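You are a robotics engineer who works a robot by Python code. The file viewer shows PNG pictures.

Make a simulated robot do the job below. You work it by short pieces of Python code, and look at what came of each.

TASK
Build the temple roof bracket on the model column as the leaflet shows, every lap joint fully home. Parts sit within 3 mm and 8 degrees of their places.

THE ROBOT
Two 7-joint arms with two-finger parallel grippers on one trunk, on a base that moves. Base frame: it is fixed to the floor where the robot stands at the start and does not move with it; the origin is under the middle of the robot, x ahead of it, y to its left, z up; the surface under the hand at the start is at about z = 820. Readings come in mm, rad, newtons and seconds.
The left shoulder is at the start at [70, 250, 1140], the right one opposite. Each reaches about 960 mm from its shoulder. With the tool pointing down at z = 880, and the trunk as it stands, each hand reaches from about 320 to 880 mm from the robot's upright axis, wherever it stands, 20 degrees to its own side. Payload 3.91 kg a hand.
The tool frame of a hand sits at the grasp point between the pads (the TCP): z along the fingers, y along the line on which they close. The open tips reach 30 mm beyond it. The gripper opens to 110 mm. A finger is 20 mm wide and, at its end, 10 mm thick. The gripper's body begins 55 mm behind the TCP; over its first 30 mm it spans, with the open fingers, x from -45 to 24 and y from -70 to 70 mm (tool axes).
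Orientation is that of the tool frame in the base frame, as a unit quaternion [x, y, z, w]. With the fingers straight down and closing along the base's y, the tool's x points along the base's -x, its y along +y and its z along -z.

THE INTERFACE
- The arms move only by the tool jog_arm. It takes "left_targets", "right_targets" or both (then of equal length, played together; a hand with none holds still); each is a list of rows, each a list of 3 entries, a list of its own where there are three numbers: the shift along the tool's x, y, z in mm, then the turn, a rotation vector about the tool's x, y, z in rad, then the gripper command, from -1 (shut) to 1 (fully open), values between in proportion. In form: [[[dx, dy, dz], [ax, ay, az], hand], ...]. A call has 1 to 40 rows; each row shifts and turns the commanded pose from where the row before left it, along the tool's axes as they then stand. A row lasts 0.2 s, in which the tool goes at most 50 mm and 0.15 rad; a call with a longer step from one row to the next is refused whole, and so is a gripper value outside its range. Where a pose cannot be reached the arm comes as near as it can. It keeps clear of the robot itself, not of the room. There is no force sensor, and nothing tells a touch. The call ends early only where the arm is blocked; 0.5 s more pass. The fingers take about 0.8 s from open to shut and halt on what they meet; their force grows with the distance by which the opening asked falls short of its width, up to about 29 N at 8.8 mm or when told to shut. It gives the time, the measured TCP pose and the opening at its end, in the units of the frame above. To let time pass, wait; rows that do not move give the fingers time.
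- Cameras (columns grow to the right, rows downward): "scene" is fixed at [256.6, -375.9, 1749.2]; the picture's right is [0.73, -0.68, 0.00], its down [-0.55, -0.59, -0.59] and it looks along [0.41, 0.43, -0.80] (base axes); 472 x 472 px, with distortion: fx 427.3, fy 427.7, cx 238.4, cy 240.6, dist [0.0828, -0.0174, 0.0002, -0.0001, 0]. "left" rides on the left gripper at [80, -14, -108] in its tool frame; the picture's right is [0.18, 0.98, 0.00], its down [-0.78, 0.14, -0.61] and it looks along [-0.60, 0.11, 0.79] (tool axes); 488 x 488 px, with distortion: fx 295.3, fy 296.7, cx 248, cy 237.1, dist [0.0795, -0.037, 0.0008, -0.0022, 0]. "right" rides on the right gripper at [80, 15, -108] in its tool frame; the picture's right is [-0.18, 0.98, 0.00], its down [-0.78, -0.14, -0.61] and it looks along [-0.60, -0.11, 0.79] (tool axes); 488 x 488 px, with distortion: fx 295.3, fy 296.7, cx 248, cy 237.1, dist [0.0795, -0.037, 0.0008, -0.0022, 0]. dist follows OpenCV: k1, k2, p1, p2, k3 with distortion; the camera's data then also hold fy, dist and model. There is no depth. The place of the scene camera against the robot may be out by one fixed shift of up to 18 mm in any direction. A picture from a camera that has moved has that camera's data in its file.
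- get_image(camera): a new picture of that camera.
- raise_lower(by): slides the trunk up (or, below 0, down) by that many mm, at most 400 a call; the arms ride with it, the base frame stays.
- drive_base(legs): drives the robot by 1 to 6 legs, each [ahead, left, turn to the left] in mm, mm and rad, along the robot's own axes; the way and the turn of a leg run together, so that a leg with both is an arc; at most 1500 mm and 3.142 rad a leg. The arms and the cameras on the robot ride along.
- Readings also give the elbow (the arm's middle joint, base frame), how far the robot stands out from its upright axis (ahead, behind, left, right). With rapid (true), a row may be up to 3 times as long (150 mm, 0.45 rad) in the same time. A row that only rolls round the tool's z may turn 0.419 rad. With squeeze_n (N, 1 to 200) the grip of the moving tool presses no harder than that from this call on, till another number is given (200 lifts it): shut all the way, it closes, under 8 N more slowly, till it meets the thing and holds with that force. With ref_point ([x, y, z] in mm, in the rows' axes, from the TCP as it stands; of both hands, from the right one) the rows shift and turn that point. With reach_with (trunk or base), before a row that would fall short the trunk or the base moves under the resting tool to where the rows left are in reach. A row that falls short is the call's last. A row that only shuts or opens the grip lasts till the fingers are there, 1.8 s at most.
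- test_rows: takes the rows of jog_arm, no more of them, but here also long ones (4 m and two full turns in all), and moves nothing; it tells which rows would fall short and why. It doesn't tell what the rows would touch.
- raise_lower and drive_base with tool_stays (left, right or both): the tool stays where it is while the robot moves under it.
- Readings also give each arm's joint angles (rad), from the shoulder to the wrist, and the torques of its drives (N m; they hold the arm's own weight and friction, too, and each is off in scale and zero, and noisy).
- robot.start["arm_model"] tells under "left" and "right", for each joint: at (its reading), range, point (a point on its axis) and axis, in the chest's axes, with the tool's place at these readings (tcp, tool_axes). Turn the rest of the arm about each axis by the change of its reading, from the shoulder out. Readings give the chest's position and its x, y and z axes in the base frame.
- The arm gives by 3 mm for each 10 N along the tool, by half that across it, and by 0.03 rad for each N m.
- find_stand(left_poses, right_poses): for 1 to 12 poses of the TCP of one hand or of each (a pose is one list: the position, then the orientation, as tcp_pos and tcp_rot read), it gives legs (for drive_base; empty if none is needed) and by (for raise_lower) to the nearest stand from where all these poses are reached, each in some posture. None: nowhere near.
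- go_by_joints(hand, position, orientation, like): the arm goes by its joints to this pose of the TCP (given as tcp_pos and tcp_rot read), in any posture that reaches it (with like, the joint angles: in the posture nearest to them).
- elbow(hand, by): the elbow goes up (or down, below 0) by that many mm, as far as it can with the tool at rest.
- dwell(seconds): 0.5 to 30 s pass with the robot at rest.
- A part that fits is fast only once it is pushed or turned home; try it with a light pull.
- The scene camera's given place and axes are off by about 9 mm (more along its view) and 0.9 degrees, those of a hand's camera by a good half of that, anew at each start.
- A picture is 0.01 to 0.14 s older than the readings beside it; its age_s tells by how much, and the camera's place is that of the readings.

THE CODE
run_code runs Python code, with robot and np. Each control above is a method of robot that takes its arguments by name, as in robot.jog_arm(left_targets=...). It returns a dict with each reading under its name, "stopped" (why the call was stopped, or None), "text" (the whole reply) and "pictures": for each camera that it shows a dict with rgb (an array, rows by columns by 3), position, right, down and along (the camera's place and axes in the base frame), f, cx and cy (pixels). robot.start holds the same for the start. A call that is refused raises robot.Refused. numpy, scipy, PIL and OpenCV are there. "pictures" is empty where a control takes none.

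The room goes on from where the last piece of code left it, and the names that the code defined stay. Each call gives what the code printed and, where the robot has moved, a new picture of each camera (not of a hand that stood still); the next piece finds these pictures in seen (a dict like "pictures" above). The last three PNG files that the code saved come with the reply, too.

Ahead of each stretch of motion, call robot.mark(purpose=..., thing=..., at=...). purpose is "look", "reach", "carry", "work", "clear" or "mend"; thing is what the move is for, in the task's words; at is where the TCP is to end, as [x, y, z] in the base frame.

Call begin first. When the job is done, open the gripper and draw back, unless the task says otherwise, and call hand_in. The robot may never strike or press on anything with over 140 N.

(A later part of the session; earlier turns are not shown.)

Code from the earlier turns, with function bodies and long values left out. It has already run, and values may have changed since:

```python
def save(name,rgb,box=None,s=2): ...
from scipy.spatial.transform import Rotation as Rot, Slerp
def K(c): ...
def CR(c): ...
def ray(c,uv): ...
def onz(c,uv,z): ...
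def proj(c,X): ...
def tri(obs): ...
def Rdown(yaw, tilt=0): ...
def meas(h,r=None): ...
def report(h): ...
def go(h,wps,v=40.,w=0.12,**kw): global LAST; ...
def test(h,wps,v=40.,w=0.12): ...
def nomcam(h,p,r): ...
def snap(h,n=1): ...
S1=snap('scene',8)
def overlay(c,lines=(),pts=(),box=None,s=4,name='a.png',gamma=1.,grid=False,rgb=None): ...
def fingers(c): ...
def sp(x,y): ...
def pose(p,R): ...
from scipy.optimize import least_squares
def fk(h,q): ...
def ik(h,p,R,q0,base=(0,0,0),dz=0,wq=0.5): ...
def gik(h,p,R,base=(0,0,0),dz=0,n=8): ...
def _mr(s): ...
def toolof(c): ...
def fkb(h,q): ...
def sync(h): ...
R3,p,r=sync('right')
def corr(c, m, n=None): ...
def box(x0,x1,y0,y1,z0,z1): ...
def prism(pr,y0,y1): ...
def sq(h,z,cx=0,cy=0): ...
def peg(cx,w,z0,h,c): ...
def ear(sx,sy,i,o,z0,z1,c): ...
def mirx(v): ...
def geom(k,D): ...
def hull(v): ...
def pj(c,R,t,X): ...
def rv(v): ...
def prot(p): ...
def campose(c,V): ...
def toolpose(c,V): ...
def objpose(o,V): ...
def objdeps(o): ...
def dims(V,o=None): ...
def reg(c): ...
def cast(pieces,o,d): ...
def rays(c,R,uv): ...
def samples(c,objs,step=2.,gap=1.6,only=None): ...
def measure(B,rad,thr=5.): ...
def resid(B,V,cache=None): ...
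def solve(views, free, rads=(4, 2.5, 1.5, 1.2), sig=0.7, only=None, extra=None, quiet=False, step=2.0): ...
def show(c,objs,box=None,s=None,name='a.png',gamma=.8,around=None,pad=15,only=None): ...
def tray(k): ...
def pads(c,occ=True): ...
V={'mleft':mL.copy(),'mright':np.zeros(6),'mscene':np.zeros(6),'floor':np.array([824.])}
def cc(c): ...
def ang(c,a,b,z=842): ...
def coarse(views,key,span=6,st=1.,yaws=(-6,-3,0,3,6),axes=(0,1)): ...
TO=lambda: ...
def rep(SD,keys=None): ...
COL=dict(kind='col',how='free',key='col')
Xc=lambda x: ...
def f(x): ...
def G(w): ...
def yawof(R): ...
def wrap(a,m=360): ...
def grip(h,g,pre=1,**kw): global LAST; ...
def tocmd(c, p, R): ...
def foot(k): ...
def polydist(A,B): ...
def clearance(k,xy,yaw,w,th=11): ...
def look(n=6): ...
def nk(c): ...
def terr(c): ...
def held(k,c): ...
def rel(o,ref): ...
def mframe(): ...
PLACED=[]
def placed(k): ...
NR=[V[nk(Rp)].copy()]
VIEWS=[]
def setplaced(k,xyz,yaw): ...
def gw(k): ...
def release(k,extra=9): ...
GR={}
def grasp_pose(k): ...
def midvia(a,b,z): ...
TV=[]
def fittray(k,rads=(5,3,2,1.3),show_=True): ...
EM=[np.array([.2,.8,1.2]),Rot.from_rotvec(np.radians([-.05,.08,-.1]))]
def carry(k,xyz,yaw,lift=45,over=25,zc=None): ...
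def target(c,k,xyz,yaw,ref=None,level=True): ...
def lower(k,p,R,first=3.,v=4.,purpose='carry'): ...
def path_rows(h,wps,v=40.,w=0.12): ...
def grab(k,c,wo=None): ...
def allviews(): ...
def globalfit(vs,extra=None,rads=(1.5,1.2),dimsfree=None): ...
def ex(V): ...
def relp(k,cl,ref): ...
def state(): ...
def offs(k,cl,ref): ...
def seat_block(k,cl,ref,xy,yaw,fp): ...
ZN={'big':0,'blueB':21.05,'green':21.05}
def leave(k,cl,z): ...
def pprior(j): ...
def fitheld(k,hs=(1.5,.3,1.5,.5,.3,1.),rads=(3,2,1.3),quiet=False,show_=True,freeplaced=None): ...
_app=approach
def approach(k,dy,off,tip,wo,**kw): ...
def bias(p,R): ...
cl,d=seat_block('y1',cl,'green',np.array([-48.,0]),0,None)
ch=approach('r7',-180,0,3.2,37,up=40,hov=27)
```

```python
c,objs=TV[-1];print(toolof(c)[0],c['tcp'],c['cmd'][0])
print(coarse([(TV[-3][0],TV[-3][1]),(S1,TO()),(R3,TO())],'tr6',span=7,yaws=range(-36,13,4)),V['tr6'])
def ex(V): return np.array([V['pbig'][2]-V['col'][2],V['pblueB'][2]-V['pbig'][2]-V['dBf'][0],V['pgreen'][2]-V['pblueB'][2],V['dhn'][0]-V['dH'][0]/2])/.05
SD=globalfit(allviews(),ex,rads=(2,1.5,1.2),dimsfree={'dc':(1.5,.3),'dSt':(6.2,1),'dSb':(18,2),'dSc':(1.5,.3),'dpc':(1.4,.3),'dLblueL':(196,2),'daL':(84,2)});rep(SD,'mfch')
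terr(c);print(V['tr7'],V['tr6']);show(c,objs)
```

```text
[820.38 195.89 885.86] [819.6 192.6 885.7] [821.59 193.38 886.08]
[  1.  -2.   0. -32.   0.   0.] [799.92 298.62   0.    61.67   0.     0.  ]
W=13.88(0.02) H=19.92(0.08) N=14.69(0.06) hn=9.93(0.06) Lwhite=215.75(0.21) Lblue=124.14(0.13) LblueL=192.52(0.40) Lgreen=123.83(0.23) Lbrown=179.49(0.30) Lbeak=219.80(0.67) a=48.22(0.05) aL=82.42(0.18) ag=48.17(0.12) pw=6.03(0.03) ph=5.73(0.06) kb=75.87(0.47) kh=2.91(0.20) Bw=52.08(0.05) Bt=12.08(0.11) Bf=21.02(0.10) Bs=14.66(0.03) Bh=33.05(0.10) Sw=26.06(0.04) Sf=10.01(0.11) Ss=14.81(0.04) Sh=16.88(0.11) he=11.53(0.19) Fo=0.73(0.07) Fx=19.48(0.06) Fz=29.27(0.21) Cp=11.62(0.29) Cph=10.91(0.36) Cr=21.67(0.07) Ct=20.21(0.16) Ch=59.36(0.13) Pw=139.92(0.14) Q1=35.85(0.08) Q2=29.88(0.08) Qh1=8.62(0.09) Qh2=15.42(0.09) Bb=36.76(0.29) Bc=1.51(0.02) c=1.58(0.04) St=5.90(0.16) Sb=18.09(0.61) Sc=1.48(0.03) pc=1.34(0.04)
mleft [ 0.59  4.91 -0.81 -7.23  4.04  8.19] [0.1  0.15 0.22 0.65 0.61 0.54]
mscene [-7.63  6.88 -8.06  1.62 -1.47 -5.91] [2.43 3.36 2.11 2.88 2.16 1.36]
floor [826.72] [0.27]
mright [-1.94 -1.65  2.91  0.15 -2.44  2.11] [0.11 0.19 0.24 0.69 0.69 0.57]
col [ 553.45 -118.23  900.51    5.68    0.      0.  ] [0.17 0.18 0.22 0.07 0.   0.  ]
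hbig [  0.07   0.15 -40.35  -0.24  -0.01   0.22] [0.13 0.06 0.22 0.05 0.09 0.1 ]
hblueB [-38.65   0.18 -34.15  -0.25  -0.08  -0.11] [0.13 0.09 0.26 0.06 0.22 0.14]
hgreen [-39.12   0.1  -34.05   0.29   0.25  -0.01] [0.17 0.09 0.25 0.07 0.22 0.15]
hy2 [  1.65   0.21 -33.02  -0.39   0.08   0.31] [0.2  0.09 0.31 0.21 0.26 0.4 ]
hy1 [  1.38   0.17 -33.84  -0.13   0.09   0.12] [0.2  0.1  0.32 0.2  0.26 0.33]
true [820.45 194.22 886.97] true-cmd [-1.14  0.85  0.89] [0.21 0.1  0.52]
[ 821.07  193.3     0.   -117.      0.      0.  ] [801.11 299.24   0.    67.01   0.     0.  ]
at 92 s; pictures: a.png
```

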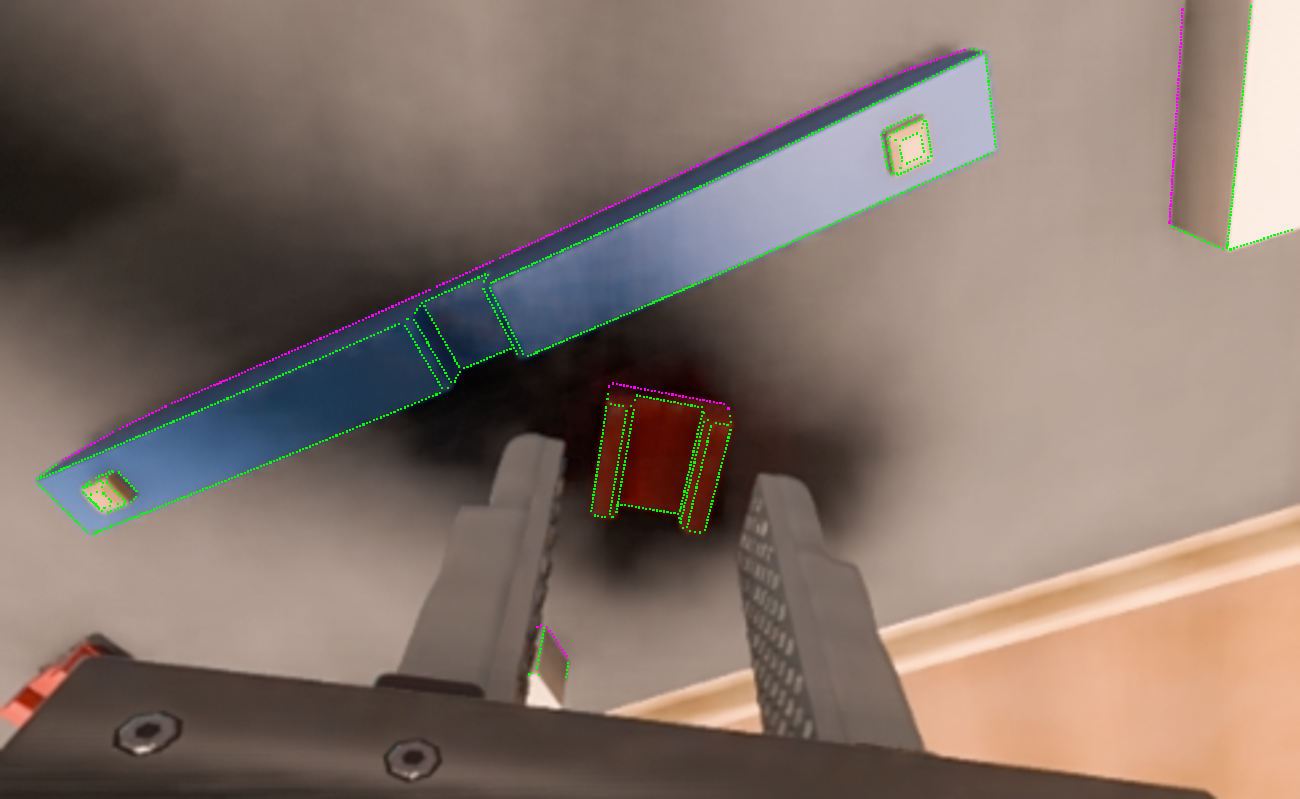

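```python
def resetNR():
    cr=VIEWS[-1][1][0];NR[:]=[V[nk(cr)].copy(),campose(cr,V)]
resetNR()
c2=grab('r7',c)
carry('r7',[0,-48.3,52],-90)
cl,cr,d,a=fitheld('r7',hs=(.7,.3,.5,.6,.3,.3),rads=(4,3,2,1.3));print(offs('r7',cl,'blueB'));state()
```

```text
left t 93.4 pos [821.6 194.2 856.9] err [-0.61  1.75 -2.13] roterr(deg) [0.25 0.26 0.04] w 36.8 stopped None
true [821.62 193.73 859.54] true-cmd [-0.59  1.27  0.51] [0.05 0.04 0.08]
edges found 0.9
left t 93.9 pos [821.3 194.1 856.6] err [-0.91  1.65 -2.43] roterr(deg) [0.1  0.3  0.04] w 25.3 stopped None
expected in hand [  0.57   0.2  -32.82  -0.1    0.     0.12]
left t 98.3 pos [ 559.2 -166.   982. ] err [ 1.23 -0.02 -2.43] roterr(deg) [0.07 0.01 0.11] w 25.3 stopped None
joints [1.491, 0.489, -1.396, 1.862, 1.538, -1.721, 0.314]
left 62  hr7:188/231,0.32 col:303/321,0.59 pbig:286/349,0.30 pblueB:180/192,0.35 pgreen:165/180,0.21 py2:273/293,0.29 py1:296/329,0.37
right 63  hr7:77/82,0.56 col:342/350,0.25 pbig:92/102,0.54 pblueB:100/109,0.45 pgreen:64/69,0.44 py2:1/1,0.47 py1:90/97,0.43
in hand [  0.33   0.14 -32.13  -0.03  -0.03   0.11] | on model [  0.4  -47.94  51.53] [  0.05   0.04 -90.06]
true [ 558.39 -165.55  984.17] true-cmd [ 0.42  0.43 -0.26] [ 0.03 -0.04 -0.07]
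(array([  0.98, -47.37,  30.51]), np.float64(-89.97685154676675))
   big [0. 0. 0.] 0.03 [-0.04  0.03]
   blueB [-0.25 -0.28 20.77] -90.08 [-0.07 -0.01]
   green [-0.34 -0.07 20.77] 0.66 [ 0.01 -0.01]
   y2 [47.79  0.48 40.76] 1.14 [0.03 0.02]
   y1 [-48.66  -0.64  40.77] 0.34 [-0.02 -0.01]
at 98 s; pictures: scene, left, a.png, b.png
```

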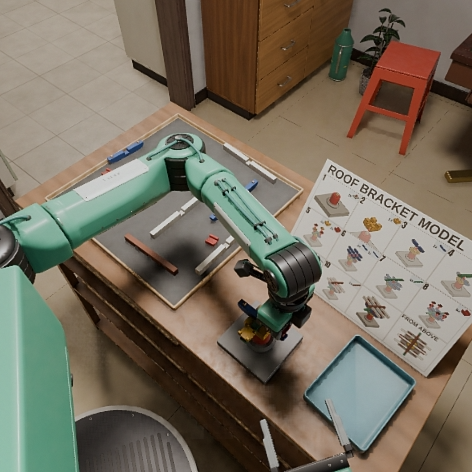

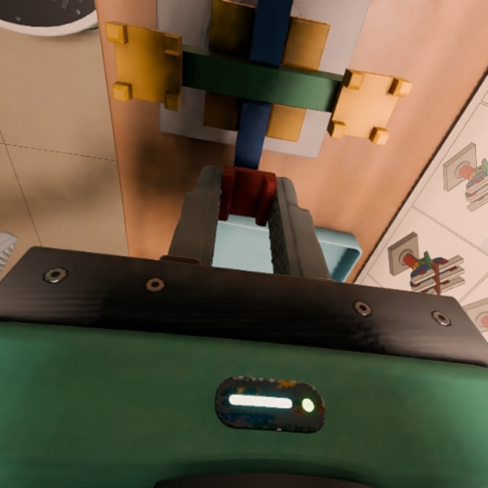

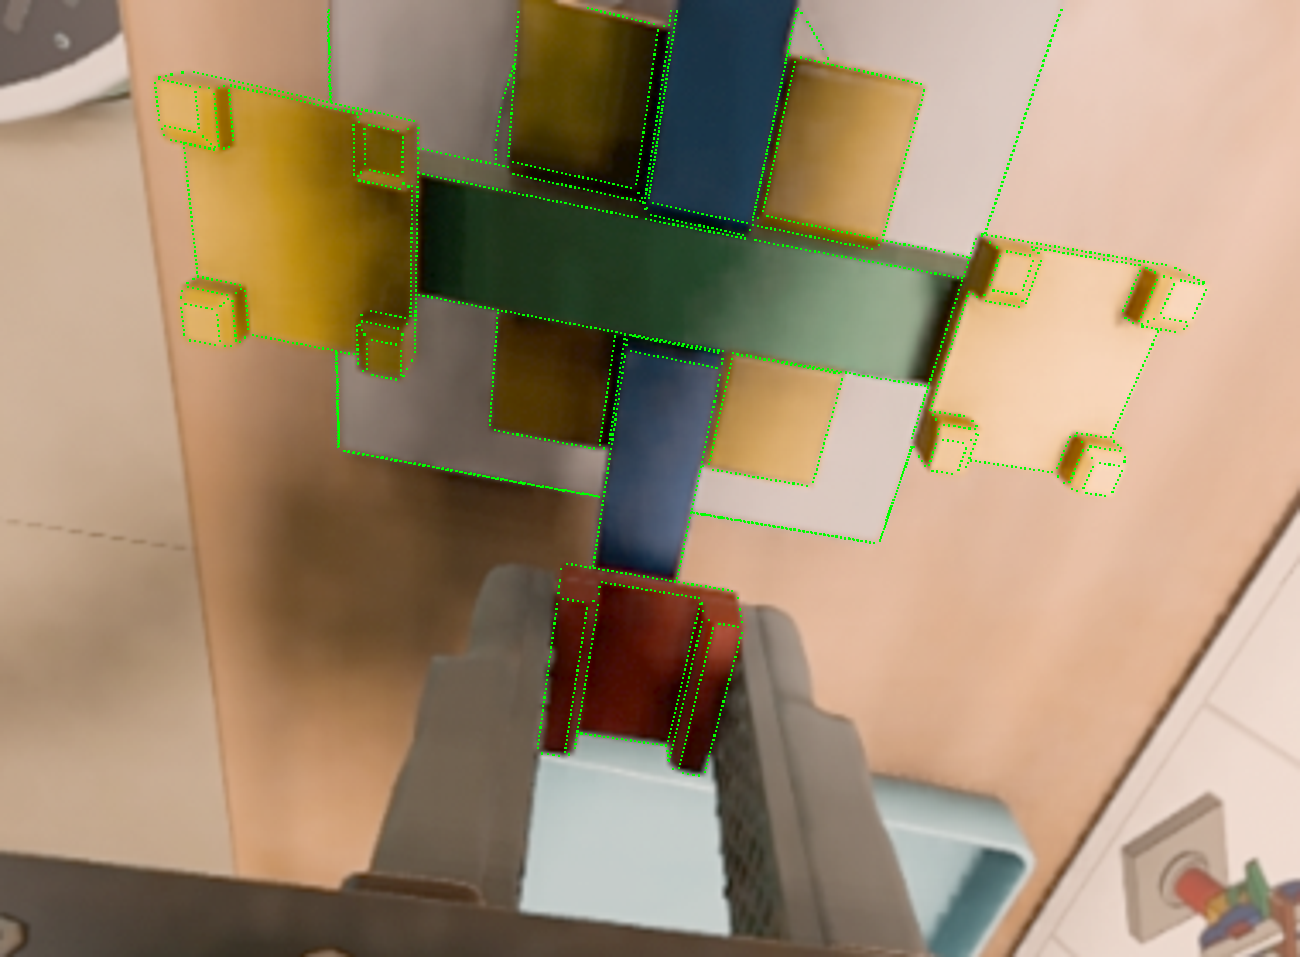

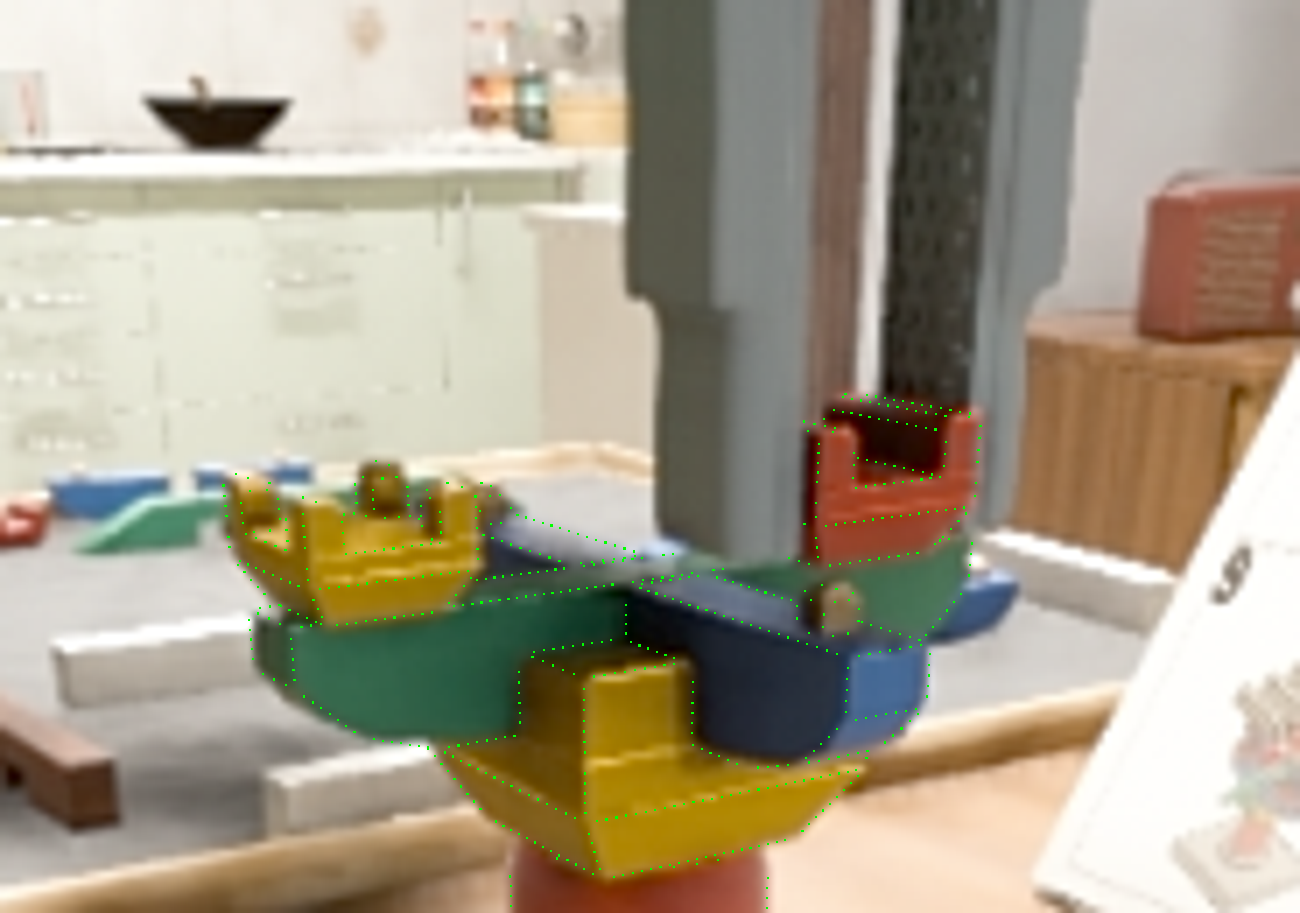

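```python
cl,d=seat_block('r7',cl,'blueB',np.array([0,-48.1]),-90,None)
assert d[2]<21.3 and max(abs(V['pblueB'][4:]))<1
leave('r7',cl,41.05);release('r7',10)
ch=approach('r6',-180,0,3.2,38,up=40,hov=29)
```

```text
left t 99.4 pos [ 557.3 -167.   979.6] err [ 0.22 -0.23 -1.22] roterr(deg) [ 0.13 -0.01  0.13] w 25.3 stopped None
in hand [  0.31   0.12 -32.09  -0.01  -0.04   0.11] | on model [ -0.7  -48.75  48.56] [ -0.03   0.07 -89.92]
true [ 557.44 -166.46  981.16] true-cmd [0.36 0.31 0.34] [0.05 0.01 0.07]
above peg [ -0.05 -48.18  27.54] -89.45354782309091
left t 100.6 pos [ 557.4 -167.1  972.4] err [ 0.31 -0.4  -1.18] roterr(deg) [0.15 0.04 0.11] w 25.3 stopped None
in hand [  0.26   0.1  -31.98  -0.03  -0.04   0.13] | on model [ -0.97 -48.91  41.05] [  0.05   0.17 -90.26]
true [ 557.23 -166.75  973.54] true-cmd [ 0.14 -0.06 -0.04] [0.16 0.08 0.3 ]
on peg [ -0.03 -48.28  19.97] -89.5187657082003 [0.01 0.02]
left t 101.2 pos [ 557.3 -167.6  972.6] err [ 0.21 -0.9  -0.98] roterr(deg) [ 0.24 -0.04  0.11] w 36.3 stopped None
finger clearance [(np.float64(7.5), 'whiteA'), (np.float64(36.4), 'blueL')] yaw -113.0
left t 105.5 pos [801.5 299.7 888.4] err [-0.11  0.76 -0.32] roterr(deg) [-0.1  -0.01  0.35] w 38.4 stopped None
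left 68  tblueC:439/468,0.35 tblueL:114/117,0.28 twhiteA:196/197,0.31 twhiteC:131/133,0.24 tr6:142/182,0.59
true [801.03 300.1  889.56] true-cmd [-0.58  1.16  0.84] [ 0.25 -0.09  0.29]
r6 [ 801.58  299.23 -112.73] moved [ 0.46 -0.01  0.27]
at 106 s; pictures: scene, left, b.png, a.png
```

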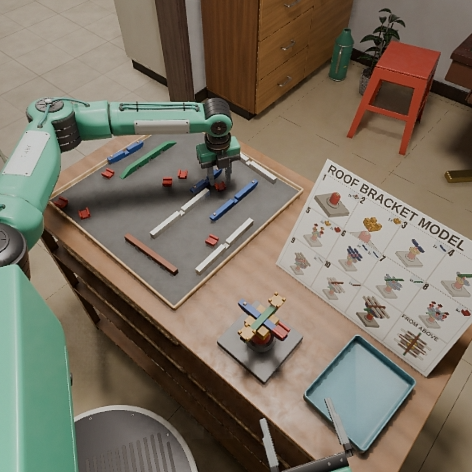

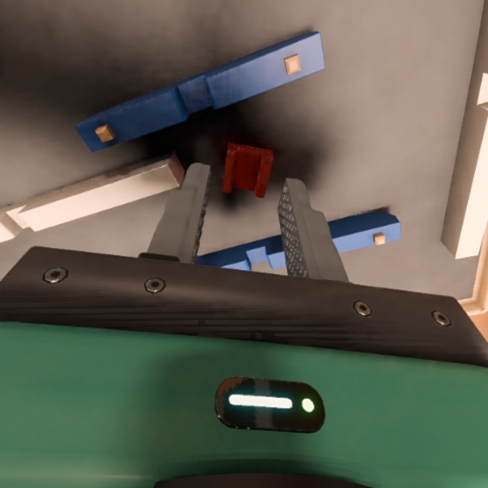

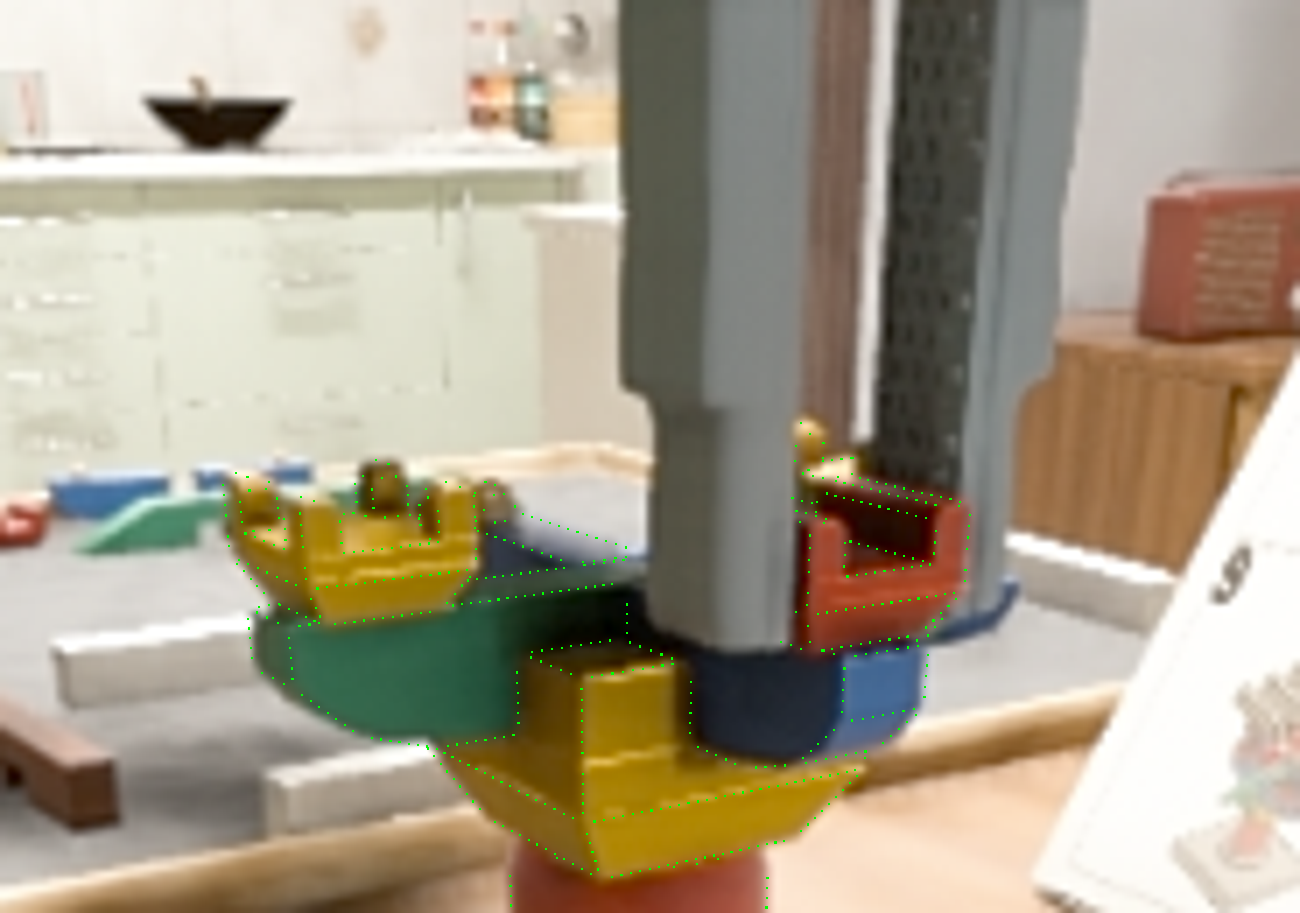

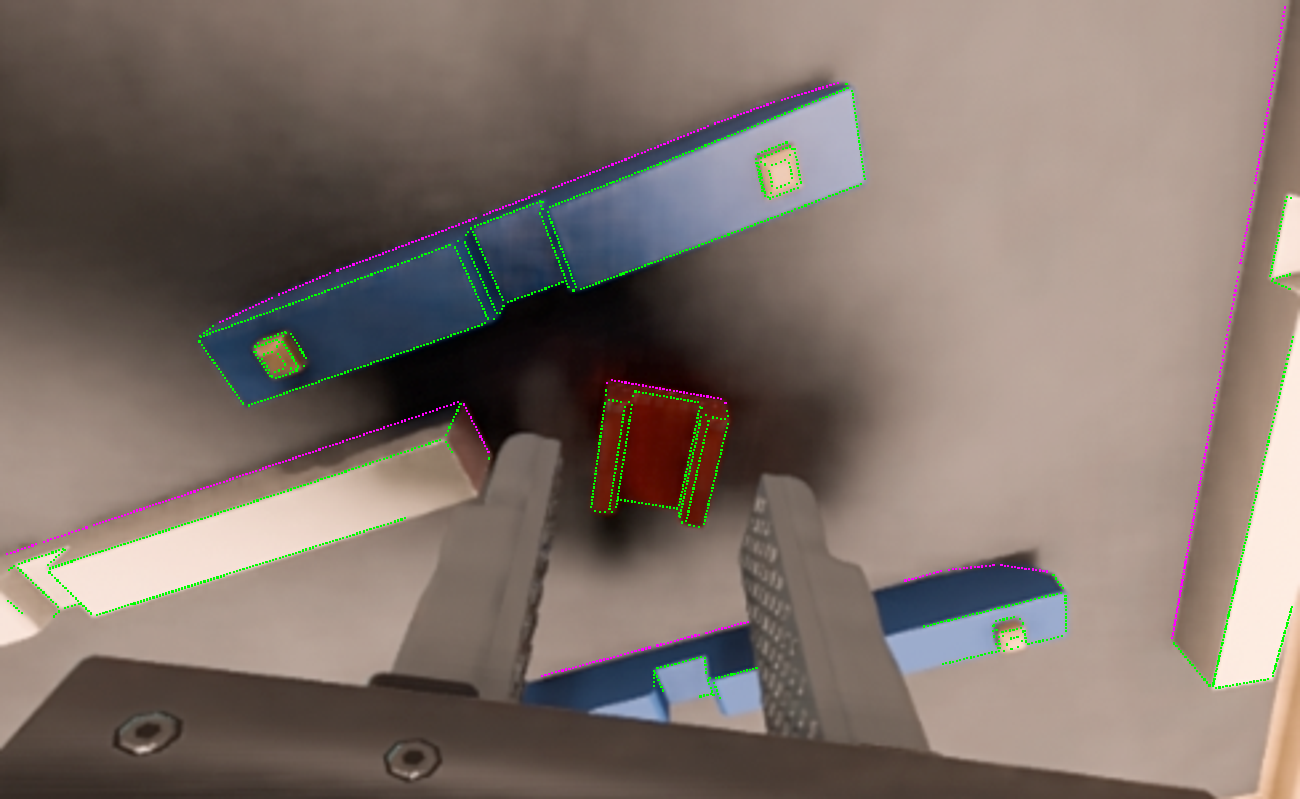

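```python
c2=grab('r6',ch)
carry('r6',[-.3,47.6,52],-90)
cl,cr,d,a=fitheld('r6',hs=(.7,.3,.5,.6,.3,.3),rads=(4,3,2,1.3));print(offs('r6',cl,'blueB'));state()
```

```text
left t 106.8 pos [803.5 297.8 859. ] err [ 1.34 -0.27 -0.09] roterr(deg) [ 0.16 -0.15  0.27] w 38.4 stopped None
true [802.21 298.35 860.04] true-cmd [0.05 0.28 0.95] [ 0.41 -0.17  0.2 ]
edges found 0.82
left t 107.3 pos [803.4 298.2 858.6] err [ 1.24  0.13 -0.49] roterr(deg) [-0.16  0.32  0.18] w 25.1 stopped None
expected in hand [ -0.46   0.2  -33.32  -0.1    0.    -0.18]
left t 111.5 pos [550.4 -71.6 983.2] err [ 2.1   0.17 -1.72] roterr(deg) [-0.16  0.23 -0.05] w 25.1 stopped None
joints [1.487, 0.726, -1.377, 2.086, 1.585, -1.723, 0.302]
left 70  hr6:174/226,0.39 col:428/444,0.56 pbig:48/51,0.58 pblueB:95/98,0.34 pgreen:66/69,0.23 py1:67/70,0.43
right 71  hr6:63/65,0.47 col:343/351,0.23 pbig:94/103,0.40 pblueB:73/80,0.50 pgreen:64/68,0.47 py2:61/61,0.34 py1:88/98,0.34 pr7:96/109,0.35
in hand [  0.35   0.25 -33.02   0.3   -0.02  -0.02] | on model [ 0.54 47.37 51.35] [ -0.09   0.19 -89.67]
true [549.12 -70.75 984.88] true-cmd [ 0.82  1.02 -0.04] [-0.16  0.15 -0.02]
(array([ 0.08, 48.06, 30.33]), np.float64(-88.70880283909729))
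   big [0. 0. 0.] -0.26 [0.05 0.03]
   blueB [-0.02 -0.44 21.03] -90.96 [0.01 0.  ]
   green [-0.22 -0.21 21.08] 0.07 [ 0.04 -0.01]
   y2 [47.9  -0.03 41.01] 0.69 [ 0.01 -0.  ]
   y1 [-48.44  -0.2   41.13] -0.11 [-0.05  0.01]
   r7 [ -0.61 -48.66  41.13] -90.38 [ 0.01 -0.02]
at 112 s; pictures: scene, left, a.png, b.png
```

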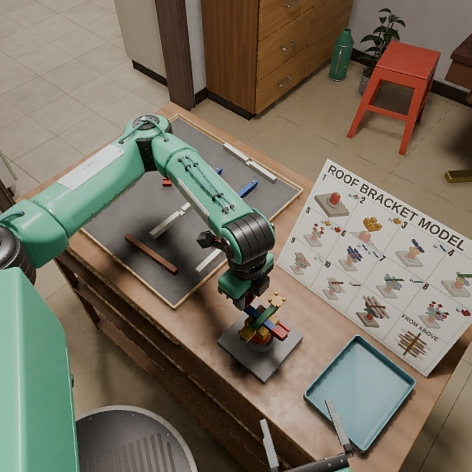

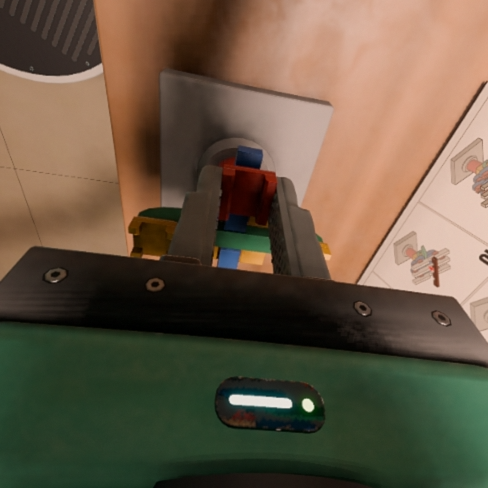

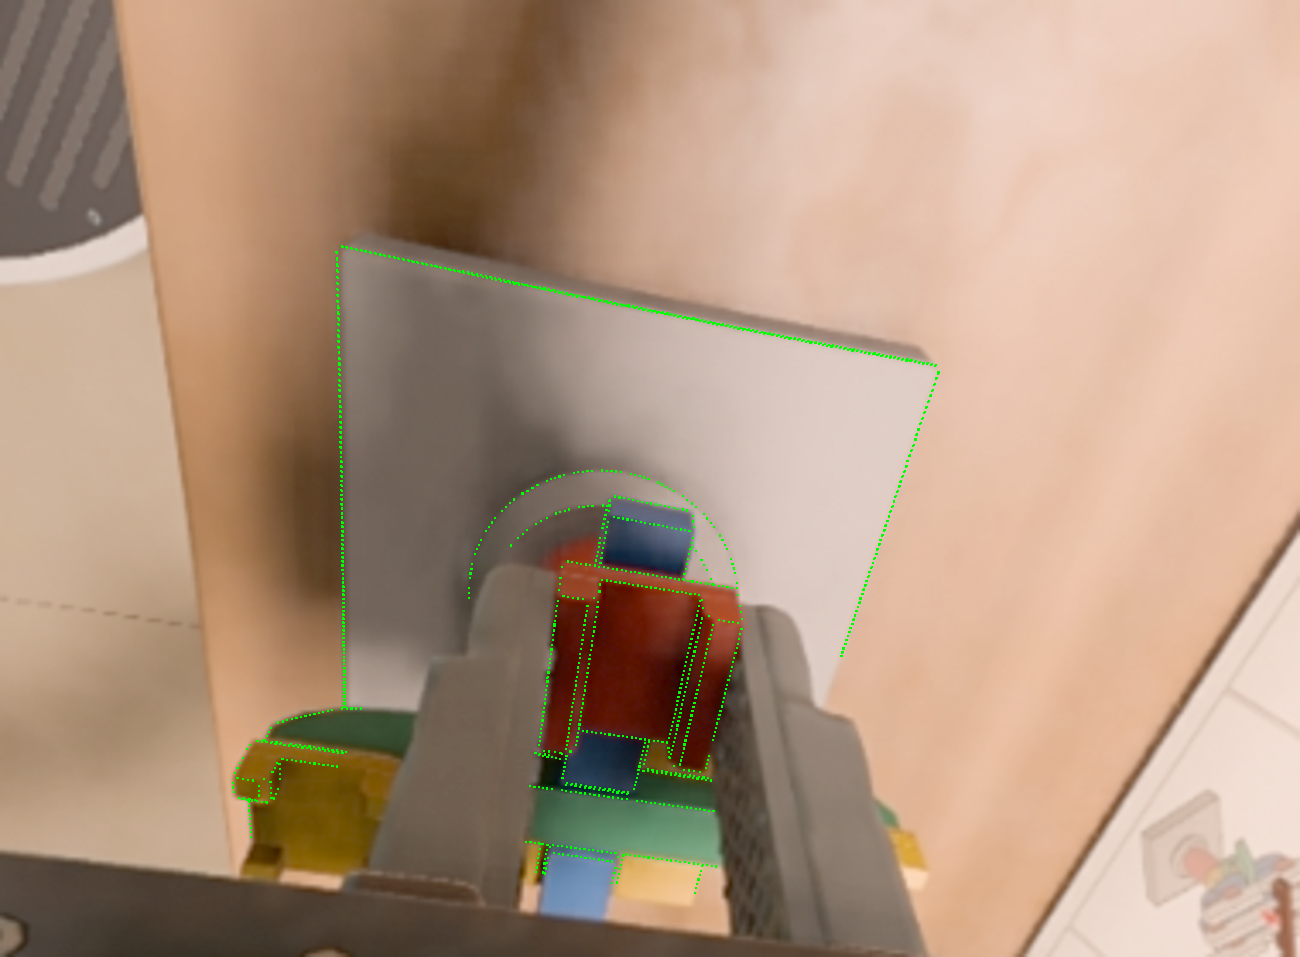

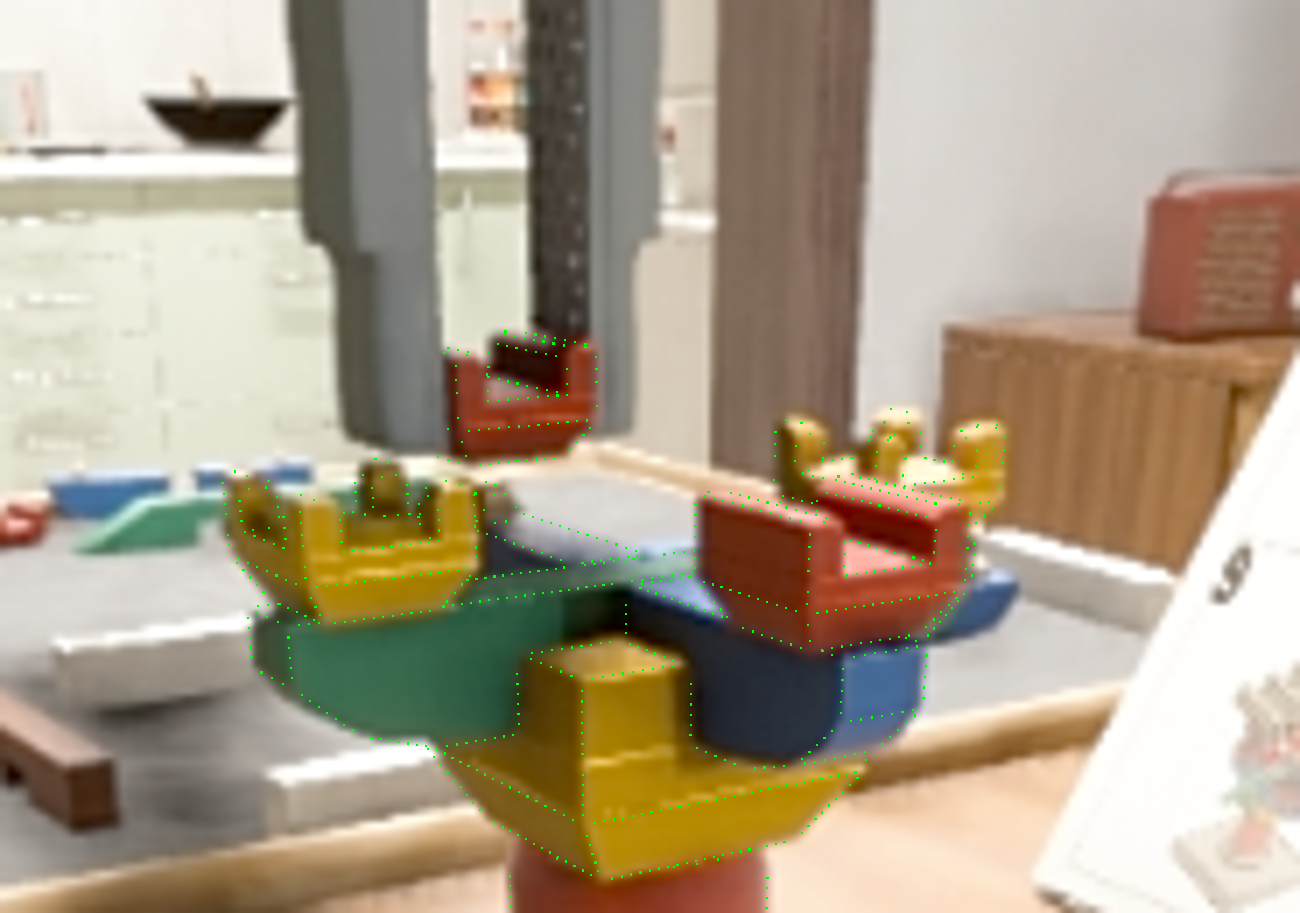

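```python
def ryaw(ref): return wrap(V['p'+ref][3]-V['col'][3],90)
def seat_block(k,cl,ref,xy,yaw,fp=None):
    p,R=target(cl,k,[xy[0],xy[1],26.9],yaw-.7*ryaw(ref),ref=ref);lower(k,p,R,first=2.5,v=3)
    cl,cr,d,a=fitheld(k,hs=(.15,.1,.15,.2,.1,.2),quiet=True,show_=False);d,y=offs(k,cl,ref);print('above peg',d,y)
    assert np.hypot(*(d[:2]-xy))<1.3
    e=d[:2]-xy;p,R=target(cl,k,[xy[0]+.25*e[0],xy[1]+.25*e[1],20.4],yaw-.7*ryaw(ref),ref=ref);lower(k,p,R,first=.6,v=2.5)
    cl,cr,d,a=fitheld(k,hs=(.2,.1,.3,.3,.1,.3),quiet=True);d,y=offs(k,cl,ref);print('on peg',d,y,V['p'+ref][4:])
    return cl,d
cl,d=seat_block('r6',cl,'blueB',np.array([-.15,48.1]),-90)
assert d[2]<21.3 and max(abs(V['pblueB'][4:]))<1
leave('r6',cl,41.05);release('r6',10)
ch=approach('blueL',0,20,6,28,up=40,hov=30)
```

```text
left t 112.3 pos [548.5 -71.3 981.5] err [0.53 0.42 0.  ] roterr(deg) [0.31 0.02 0.16] w 25.1 stopped None
in hand [  0.34   0.24 -33.02   0.35  -0.02   0.02] | on model [ 0.12 48.11 47.98] [  0.46   0.26 -90.05]
true [548.49 -70.29 981.51] true-cmd [0.51 1.44 0.01] [0.27 0.06 0.17]
above peg [-0.31 48.86 26.99] -89.09056450909848
left t 113.5 pos [548.  -72.3 973.5] err [-0.19 -0.3  -1.4 ] roterr(deg) [ 0.21 -0.02  0.24] w 25.1 stopped None
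in hand [  0.3    0.22 -32.93   0.41  -0.02   0.08] | on model [-0.45 46.83 41.59] [  0.05  -0.12 -90.05]
true [548.04 -71.33 975.03] true-cmd [-0.15  0.67  0.13] [ 0.18 -0.06  0.35]
on peg [-0.15 47.72 20.56] -89.76186082779924 [-0.01 -0.03]
left t 114.1 pos [548.1 -72.3 973.8] err [-0.09 -0.3  -1.1 ] roterr(deg) [0.29 0.07 0.24] w 36.3 stopped None
finger clearance [(np.float64(63.8), 'whiteB'), (np.float64(60.6), 'whiteA')] yaw 5.4
left t 118.4 pos [813.  232.  892.5] err [-1.72 -0.35 -0.02] roterr(deg) [0.23 0.06 0.29] w 28.3 stopped None
left 76  tblueC:266/269,0.24 tblueL:337/353,0.35 twhiteA:136/137,0.32 twhiteB:41/41,0.23
true [813.46 232.56 892.78] true-cmd [-1.26  0.21  0.26] [0.2  0.   0.21]
blueL [794.03 230.82   5.65] moved [-0.28  0.06  0.22]
at 118 s; pictures: scene, left, b.png, a.png
```

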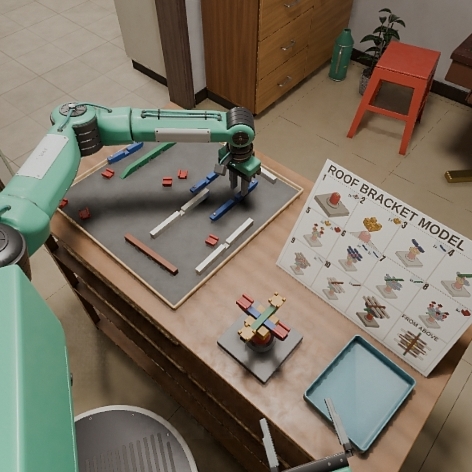

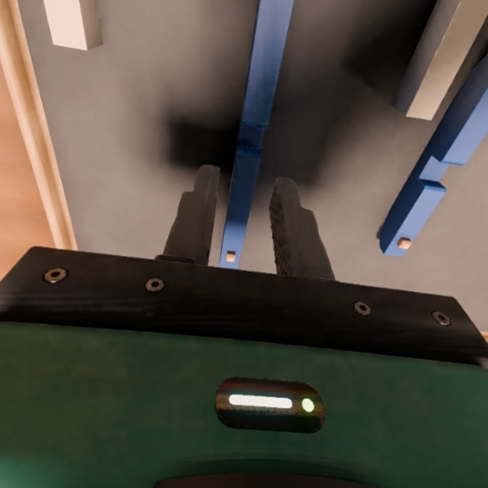

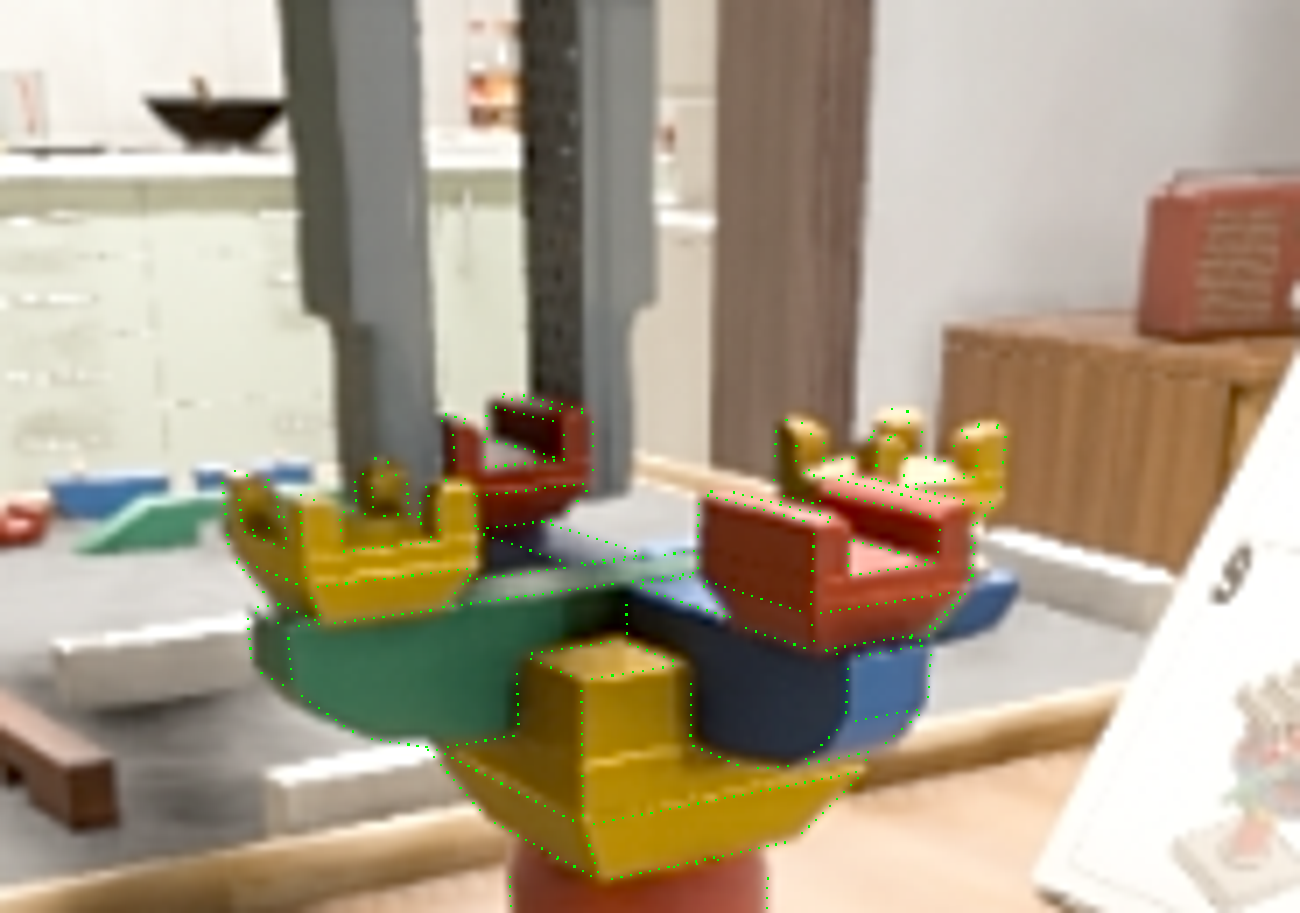

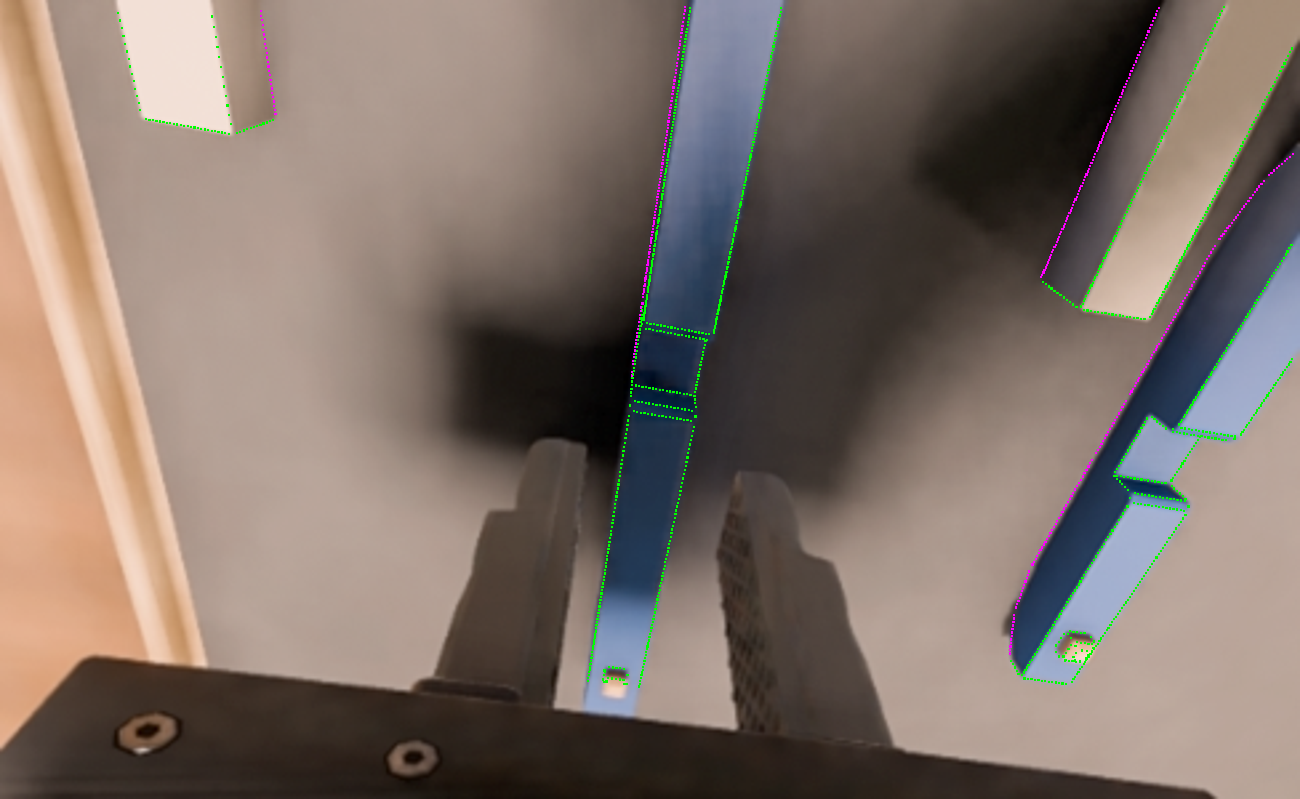

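```python
c2=grab('blueL',ch)
carry('blueL',[-.3,-.3,63.5],-90)
cl,cr,d,a=fitheld('blueL',hs=(.7,.3,.6,.6,.3,.7),rads=(4,3,2,1.3));state()
```

```text
left t 119.8 pos [813.7 233.8 861.1] err [-1.49  1.22 -1.37] roterr(deg) [-0.03  0.11  0.06] w 28.3 stopped None
true [814.05 233.88 862.01] true-cmd [-1.14  1.3  -0.46] [-0.01  0.15  0.02]
edges found 0.98
left t 120.4 pos [815.1 233.1 861.3] err [-0.09  0.52 -1.17] roterr(deg) [-0.03  0.11  0.06] w 12.9 stopped None
expected in hand [-20.12   0.2  -35.35  -0.1    0.    -0.17]
left t 124.7 pos [ 556.3 -139.8  996.6] err [ 1.28 -0.8  -1.8 ] roterr(deg) [-0.15  0.23  0.11] w 12.9 stopped None
joints [1.508, 0.552, -1.379, 1.927, 1.574, -1.737, 0.321]
left 78  hblueL:399/414,0.28 col:322/336,0.78 pbig:148/230,0.32 pblueB:46/72,0.89 pgreen:109/136,0.19 py2:205/223,0.26 py1:219/254,0.34 pr7:7/7,0.17 pr6:75/136,0.18
right 79  hblueL:182/190,0.40 col:342/351,0.23 pbig:94/103,0.47 pblueB:60/69,0.52 pgreen:66/69,0.56 py2:6/7,0.56 py1:92/99,0.41 pr7:79/92,0.45 pr6:44/54,0.50
in hand [-20.02  -0.04 -36.25   0.04   0.03  -0.11] | on model [ 0.04 -1.02 60.04] [ -0.14   0.08 -89.74]
true [ 555.8  -139.18  996.78] true-cmd [ 0.78 -0.18 -1.62] [-0.17  0.16  0.17]
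   big [0. 0. 0.] -0.5 [0.04 0.03]
   blueB [ 0.32 -0.58 20.91] -90.67 [-0.02  0.06]
   green [-0.04 -0.15 20.94] -0.11 [-0.02  0.01]
   y2 [47.89 -0.32 40.94] 0.46 [ 0.05 -0.01]
   y1 [-48.38  -0.07  40.97] -0.34 [-0.04 -0.03]
   r7 [ -0.25 -48.81  40.97] -89.98 [-0.02 -0.  ]
   r6 [-0.2  47.36 40.8 ] -89.87 [-0.03  0.02]
at 125 s; pictures: scene, left, a.png, b.png
```

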